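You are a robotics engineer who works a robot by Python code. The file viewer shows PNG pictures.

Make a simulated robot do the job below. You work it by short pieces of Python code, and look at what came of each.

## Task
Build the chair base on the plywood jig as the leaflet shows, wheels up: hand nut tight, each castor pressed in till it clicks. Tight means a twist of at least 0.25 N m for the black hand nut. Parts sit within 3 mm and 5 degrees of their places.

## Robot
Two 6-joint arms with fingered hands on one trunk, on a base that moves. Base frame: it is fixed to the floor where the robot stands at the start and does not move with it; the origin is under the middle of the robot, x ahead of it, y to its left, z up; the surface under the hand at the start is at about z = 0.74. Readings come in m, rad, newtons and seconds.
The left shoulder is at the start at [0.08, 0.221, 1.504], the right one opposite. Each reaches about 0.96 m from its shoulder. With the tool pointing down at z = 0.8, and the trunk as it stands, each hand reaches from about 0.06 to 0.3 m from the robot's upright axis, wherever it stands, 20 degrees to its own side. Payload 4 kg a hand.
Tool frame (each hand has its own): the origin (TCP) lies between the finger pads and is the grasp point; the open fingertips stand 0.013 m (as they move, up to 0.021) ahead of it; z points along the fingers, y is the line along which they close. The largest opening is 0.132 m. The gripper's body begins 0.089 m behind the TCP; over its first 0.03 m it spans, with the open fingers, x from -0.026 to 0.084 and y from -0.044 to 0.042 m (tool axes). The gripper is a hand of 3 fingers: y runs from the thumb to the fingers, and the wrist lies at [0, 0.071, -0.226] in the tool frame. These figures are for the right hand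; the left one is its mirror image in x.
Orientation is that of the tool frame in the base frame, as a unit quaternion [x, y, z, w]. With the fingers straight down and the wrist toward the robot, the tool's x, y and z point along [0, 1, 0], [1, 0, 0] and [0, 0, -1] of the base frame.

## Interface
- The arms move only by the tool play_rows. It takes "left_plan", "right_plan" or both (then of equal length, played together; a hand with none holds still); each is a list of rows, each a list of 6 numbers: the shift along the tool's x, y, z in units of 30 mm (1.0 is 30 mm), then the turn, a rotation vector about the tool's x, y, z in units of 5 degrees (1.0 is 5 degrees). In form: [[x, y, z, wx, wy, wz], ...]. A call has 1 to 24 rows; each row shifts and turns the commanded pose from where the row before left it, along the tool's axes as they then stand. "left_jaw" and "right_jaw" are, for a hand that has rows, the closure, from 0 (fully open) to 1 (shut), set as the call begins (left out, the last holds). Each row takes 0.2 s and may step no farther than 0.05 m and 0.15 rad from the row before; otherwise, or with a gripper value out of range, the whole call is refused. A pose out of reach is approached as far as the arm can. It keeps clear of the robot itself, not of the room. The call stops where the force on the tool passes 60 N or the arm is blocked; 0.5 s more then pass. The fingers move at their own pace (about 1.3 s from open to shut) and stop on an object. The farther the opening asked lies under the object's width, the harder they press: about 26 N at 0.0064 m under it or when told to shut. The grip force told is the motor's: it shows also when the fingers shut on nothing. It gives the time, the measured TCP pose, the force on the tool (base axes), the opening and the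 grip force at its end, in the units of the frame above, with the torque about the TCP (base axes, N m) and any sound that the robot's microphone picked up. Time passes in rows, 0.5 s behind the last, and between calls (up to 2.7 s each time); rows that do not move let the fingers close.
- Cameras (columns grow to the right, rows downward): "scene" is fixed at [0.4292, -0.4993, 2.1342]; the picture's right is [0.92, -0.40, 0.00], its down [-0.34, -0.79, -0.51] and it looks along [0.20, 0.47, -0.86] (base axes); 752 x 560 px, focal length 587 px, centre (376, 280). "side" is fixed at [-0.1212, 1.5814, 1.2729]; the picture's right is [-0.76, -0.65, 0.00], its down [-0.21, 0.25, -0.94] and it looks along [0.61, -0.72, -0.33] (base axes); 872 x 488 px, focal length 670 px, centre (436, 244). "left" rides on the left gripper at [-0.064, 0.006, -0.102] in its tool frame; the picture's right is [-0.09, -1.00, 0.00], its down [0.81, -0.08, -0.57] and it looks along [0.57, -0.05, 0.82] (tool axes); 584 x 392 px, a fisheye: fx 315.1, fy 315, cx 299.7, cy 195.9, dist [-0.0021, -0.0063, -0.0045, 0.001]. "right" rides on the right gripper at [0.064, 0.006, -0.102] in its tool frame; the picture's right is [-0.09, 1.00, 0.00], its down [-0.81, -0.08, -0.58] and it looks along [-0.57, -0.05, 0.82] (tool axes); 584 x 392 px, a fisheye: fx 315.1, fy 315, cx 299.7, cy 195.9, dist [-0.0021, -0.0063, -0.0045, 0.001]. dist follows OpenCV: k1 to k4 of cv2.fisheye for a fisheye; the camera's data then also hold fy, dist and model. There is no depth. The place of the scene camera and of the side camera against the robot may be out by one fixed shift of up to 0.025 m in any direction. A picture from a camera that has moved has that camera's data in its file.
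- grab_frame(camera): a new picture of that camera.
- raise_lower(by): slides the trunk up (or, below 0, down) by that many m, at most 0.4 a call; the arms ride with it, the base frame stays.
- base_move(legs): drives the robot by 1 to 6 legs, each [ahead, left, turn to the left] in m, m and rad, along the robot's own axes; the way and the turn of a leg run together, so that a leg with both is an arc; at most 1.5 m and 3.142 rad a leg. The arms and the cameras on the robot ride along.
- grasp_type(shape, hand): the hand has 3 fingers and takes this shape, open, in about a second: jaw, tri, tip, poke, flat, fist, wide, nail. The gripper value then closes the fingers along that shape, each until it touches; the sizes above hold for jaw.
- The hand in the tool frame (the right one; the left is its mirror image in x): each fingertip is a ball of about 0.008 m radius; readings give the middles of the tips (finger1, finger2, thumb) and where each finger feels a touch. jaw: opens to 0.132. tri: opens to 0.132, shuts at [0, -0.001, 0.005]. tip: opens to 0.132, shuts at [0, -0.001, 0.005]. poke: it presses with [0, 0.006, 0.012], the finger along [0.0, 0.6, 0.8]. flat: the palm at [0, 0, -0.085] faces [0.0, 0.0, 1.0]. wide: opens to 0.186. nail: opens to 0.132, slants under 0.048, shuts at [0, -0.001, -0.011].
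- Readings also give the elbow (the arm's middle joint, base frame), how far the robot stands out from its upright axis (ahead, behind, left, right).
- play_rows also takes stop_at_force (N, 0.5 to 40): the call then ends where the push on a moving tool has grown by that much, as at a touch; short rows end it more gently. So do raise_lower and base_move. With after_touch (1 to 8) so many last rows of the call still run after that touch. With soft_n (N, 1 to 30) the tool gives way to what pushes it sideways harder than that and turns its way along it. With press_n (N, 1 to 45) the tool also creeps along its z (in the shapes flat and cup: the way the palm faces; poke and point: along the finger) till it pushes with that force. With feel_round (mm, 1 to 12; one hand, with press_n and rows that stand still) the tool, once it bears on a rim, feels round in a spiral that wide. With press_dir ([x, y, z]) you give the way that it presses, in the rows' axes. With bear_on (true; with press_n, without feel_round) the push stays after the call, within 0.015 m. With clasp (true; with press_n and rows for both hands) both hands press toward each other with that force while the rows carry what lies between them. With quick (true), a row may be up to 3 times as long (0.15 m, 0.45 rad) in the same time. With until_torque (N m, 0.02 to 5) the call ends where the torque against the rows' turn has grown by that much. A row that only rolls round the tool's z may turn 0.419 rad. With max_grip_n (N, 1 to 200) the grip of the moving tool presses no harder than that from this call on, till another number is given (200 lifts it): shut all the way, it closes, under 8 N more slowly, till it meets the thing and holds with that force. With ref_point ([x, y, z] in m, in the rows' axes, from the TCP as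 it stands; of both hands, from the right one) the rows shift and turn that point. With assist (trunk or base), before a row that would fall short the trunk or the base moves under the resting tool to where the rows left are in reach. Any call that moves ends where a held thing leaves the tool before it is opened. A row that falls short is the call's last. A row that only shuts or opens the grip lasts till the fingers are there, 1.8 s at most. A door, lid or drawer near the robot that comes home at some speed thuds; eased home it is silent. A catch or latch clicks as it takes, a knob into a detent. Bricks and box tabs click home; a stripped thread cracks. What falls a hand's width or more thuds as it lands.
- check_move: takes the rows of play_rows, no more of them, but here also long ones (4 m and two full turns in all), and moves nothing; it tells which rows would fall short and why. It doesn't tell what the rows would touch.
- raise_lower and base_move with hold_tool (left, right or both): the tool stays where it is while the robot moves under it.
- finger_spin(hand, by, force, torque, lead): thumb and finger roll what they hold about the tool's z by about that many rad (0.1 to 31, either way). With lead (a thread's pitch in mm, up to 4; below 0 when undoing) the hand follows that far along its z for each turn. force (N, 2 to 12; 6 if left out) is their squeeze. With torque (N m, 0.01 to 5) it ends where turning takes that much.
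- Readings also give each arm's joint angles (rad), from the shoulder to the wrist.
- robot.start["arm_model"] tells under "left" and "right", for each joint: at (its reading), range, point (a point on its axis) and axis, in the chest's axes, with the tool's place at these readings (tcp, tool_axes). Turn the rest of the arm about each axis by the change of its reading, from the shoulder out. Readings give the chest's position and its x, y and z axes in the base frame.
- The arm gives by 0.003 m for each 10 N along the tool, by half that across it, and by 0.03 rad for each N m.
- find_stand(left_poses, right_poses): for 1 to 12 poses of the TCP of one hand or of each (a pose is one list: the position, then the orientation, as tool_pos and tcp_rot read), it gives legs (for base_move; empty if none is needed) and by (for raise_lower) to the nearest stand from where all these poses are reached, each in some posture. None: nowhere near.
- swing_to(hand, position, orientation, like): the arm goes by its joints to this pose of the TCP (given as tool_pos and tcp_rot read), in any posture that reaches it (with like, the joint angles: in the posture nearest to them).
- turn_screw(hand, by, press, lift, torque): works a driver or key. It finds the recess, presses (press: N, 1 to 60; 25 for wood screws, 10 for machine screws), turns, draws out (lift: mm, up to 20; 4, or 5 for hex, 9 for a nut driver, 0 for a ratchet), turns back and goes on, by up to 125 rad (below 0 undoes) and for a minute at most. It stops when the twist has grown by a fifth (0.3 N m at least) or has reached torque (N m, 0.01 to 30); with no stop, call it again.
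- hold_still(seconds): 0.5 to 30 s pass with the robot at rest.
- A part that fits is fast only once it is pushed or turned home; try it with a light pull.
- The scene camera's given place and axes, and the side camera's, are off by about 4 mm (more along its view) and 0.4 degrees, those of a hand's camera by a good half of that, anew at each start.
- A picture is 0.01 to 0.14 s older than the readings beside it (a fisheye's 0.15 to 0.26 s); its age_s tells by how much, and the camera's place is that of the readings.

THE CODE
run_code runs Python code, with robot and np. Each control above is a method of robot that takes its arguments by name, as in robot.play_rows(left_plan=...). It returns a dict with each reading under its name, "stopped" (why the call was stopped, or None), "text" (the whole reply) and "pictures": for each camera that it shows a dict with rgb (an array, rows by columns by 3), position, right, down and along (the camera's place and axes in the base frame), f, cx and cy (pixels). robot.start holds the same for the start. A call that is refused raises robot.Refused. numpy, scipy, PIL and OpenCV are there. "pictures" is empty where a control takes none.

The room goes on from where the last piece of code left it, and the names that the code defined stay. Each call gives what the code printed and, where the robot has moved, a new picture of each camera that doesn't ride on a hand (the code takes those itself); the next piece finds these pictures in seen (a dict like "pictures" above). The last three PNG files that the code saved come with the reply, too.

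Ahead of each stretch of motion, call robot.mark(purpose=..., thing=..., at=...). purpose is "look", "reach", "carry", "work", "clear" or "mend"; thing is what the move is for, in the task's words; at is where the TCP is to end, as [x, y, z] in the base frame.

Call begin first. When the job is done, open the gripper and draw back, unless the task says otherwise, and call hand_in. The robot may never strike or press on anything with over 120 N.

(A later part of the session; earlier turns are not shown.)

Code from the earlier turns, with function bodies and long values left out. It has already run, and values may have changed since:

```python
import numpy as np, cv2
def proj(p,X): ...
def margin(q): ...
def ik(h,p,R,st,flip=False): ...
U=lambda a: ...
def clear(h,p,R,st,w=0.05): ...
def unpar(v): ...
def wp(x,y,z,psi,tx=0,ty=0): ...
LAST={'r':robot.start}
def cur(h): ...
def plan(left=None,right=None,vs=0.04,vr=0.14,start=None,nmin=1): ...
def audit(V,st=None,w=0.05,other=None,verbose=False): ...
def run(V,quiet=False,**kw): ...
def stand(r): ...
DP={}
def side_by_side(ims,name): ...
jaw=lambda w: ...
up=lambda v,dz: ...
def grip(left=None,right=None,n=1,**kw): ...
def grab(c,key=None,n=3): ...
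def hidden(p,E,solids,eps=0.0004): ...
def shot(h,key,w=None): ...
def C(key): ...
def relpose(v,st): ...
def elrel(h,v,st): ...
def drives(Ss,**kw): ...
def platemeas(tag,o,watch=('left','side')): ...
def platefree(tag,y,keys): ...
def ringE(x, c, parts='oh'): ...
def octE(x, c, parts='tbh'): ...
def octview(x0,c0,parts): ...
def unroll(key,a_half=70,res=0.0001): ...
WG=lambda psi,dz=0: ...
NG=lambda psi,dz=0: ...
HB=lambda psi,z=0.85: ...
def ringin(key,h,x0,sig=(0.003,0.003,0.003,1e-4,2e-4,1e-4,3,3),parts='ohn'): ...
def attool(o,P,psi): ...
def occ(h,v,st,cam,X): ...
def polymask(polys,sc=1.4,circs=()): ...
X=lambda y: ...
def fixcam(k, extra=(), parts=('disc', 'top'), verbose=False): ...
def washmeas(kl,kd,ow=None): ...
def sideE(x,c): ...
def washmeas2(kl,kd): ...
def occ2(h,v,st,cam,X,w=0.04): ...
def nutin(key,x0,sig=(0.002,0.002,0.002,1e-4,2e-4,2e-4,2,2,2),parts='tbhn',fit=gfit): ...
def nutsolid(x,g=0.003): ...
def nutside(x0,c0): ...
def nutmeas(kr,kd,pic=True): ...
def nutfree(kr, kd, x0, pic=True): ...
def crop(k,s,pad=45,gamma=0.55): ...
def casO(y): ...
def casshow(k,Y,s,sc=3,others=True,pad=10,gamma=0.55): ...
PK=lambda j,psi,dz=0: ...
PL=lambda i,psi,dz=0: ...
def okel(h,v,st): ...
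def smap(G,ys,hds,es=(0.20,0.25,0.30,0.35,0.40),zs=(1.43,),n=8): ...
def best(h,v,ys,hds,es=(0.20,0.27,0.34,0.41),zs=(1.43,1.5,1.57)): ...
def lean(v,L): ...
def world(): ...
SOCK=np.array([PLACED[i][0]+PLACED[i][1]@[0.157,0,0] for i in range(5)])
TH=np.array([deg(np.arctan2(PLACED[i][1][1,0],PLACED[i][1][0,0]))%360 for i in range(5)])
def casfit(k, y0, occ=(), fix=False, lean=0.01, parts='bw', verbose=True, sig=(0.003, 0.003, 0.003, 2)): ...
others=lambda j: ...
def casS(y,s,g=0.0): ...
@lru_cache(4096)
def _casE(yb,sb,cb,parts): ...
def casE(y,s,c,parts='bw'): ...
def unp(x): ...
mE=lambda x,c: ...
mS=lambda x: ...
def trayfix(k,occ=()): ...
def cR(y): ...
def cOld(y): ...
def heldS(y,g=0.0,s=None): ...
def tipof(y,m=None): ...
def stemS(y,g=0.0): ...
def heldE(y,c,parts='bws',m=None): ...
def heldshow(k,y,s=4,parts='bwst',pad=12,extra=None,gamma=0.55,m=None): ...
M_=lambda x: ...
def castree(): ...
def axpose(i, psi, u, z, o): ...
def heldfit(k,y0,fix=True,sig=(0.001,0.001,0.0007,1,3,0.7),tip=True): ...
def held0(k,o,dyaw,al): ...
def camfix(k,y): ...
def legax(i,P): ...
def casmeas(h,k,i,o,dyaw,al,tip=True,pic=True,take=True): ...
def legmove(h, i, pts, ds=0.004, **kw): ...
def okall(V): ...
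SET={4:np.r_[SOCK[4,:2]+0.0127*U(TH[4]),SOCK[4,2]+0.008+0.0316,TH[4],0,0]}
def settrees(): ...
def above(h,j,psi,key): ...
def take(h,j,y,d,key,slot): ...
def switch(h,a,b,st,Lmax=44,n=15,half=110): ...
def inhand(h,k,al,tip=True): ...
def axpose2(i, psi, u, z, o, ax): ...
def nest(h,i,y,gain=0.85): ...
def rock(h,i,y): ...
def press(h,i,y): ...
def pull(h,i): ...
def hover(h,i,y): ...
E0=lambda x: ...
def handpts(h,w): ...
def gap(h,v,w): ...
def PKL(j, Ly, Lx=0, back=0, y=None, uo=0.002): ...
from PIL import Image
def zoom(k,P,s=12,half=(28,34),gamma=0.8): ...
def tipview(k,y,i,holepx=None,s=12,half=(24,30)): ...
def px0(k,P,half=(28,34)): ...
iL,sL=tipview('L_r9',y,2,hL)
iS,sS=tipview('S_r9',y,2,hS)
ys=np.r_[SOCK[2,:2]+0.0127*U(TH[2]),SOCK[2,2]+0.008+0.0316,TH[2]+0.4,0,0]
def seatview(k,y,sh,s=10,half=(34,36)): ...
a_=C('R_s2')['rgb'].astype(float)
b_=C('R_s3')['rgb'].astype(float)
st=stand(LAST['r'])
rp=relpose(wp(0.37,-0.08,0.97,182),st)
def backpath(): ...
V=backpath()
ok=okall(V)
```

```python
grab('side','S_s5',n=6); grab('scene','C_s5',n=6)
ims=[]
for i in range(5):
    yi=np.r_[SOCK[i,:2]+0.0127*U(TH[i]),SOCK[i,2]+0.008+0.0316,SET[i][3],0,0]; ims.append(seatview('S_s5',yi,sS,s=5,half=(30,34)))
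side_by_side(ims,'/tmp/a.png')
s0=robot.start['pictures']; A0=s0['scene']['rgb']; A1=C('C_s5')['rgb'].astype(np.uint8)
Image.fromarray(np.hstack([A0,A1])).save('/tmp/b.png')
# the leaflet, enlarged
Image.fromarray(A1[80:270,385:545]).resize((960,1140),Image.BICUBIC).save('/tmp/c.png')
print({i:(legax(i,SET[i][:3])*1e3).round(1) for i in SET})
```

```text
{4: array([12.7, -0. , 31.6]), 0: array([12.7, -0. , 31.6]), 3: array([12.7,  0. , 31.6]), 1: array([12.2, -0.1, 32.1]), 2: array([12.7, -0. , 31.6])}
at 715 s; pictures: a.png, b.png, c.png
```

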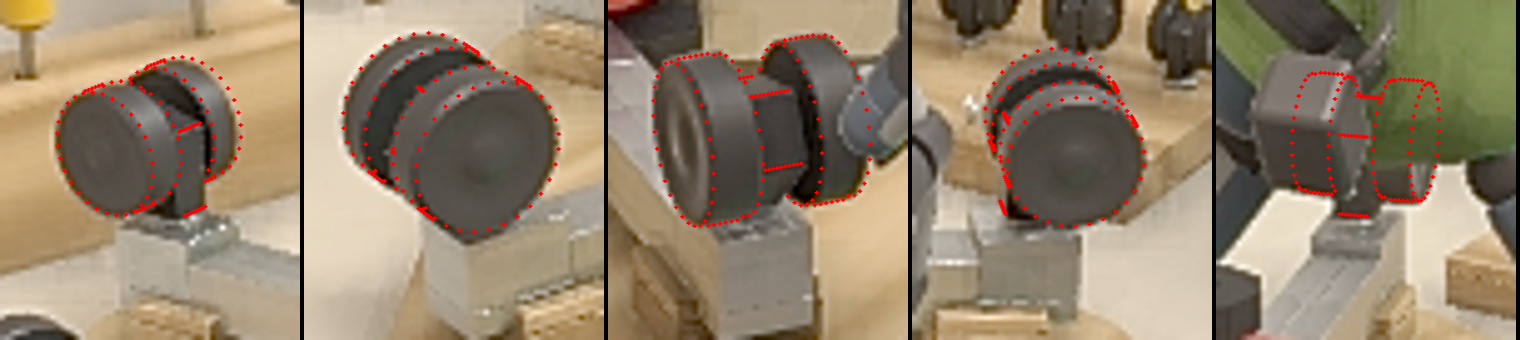

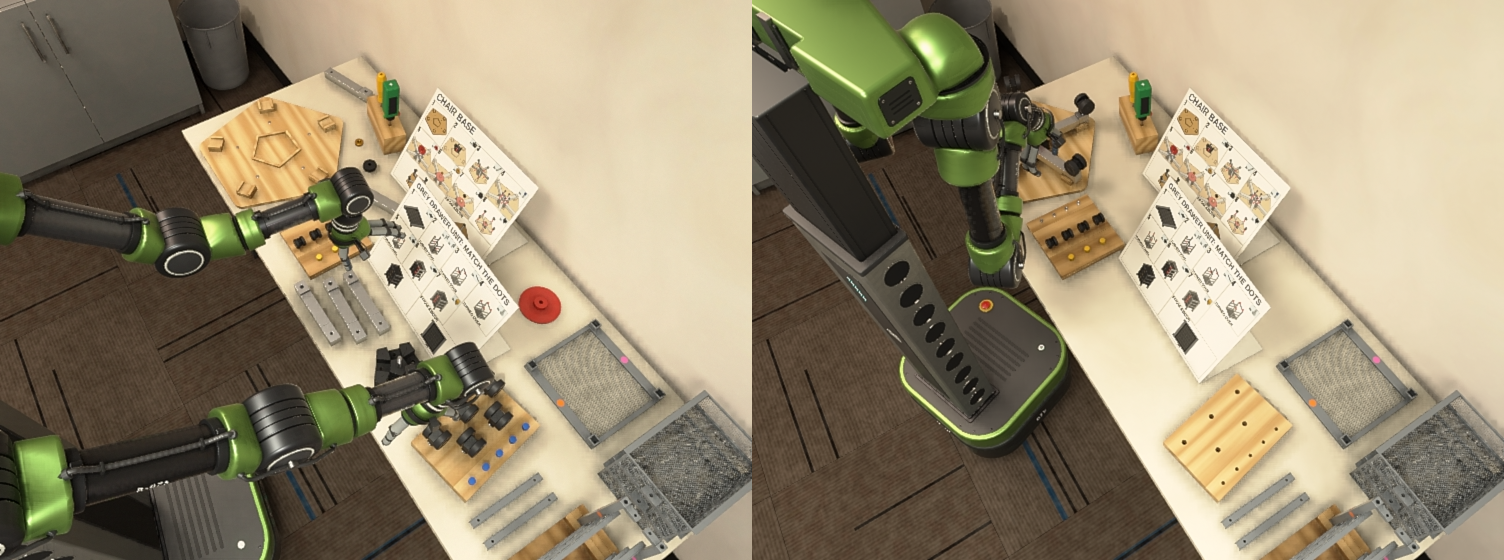

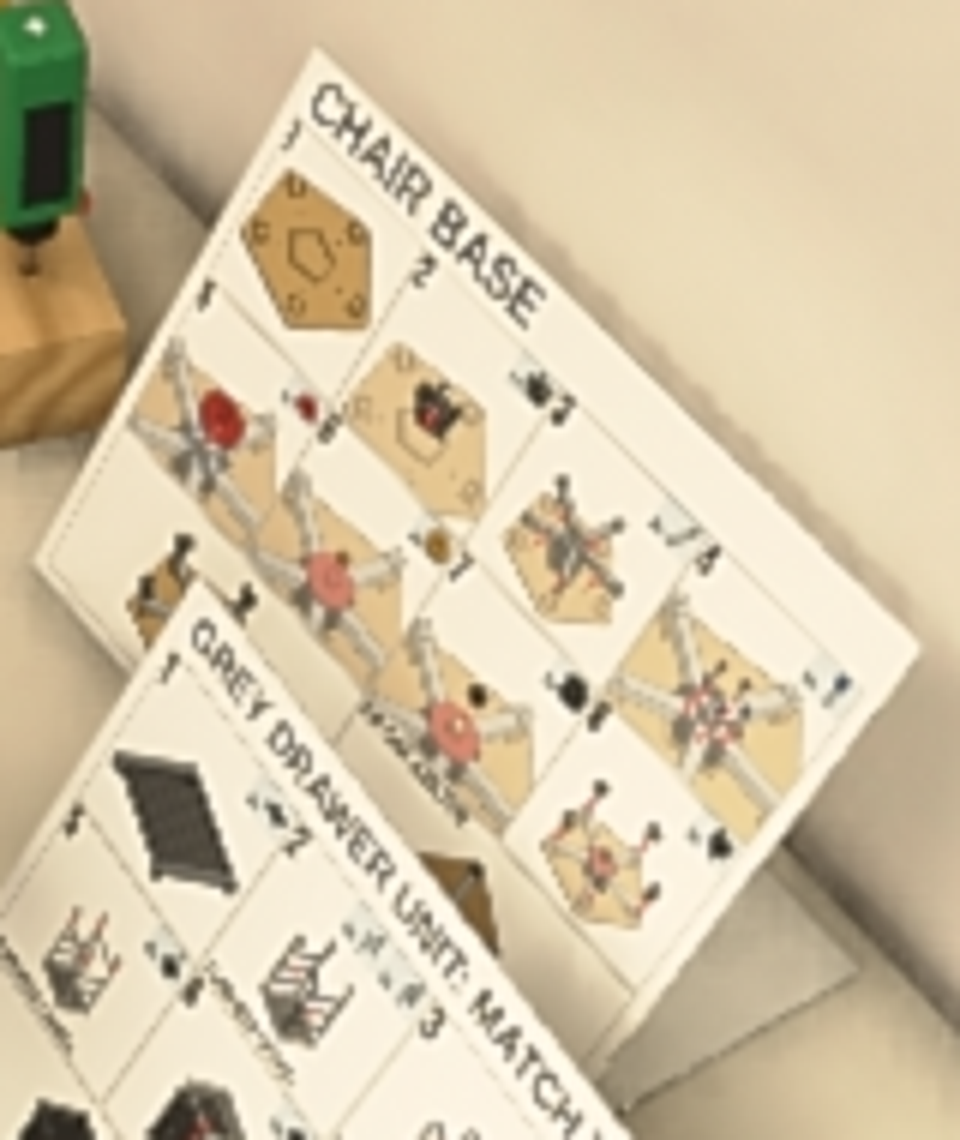

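```python
k='R_s4'; DP[k]=np.zeros(6); fixcam(k,parts=('disc',),verbose=True)
ims=[]
for i in (4,3,0):
    yi=np.r_[SOCK[i,:2]+0.0127*U(TH[i]),SOCK[i,2]+0.008+0.0316,SET[i][3],0,0]; ims.append(seatview(k,yi,np.zeros(2),s=5,half=(50,50)))
side_by_side(ims,'/tmp/a.png')
r=LAST['r']; print(r['left_gripper_width'],r['right_gripper_width'],clear('left',*unpar(cur('left')),stand(r),0.064),clear('right',*unpar(cur('right')),stand(r),0.064))
```

```text
multi [0. 0. 0. 0. 0. 0.] sd [3. 3. 3.] {'R_s4': [-0.8, -0.6, 0.6]} [('R_s4', 0, 365, 0.34)]
0.0641 0.0635 (np.float64(0.17506789872049985), 'set') (np.float64(0.11920006830337447), 'set')
at 715 s; pictures: a.png
```

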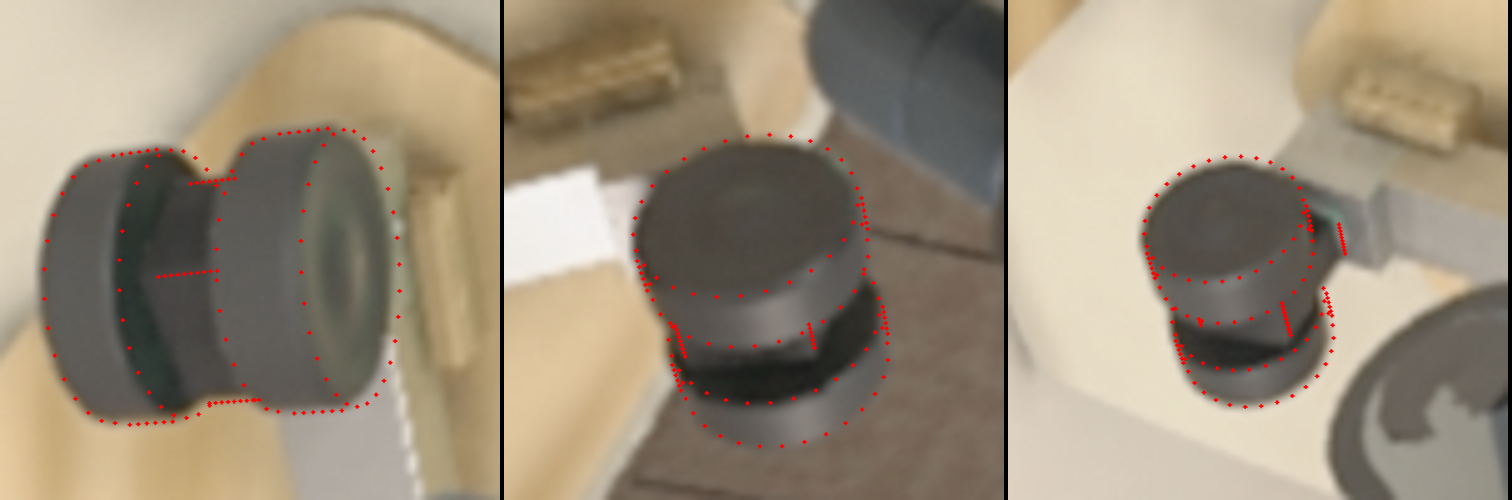

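Request:
hand_in()

```text
Handed in.
```

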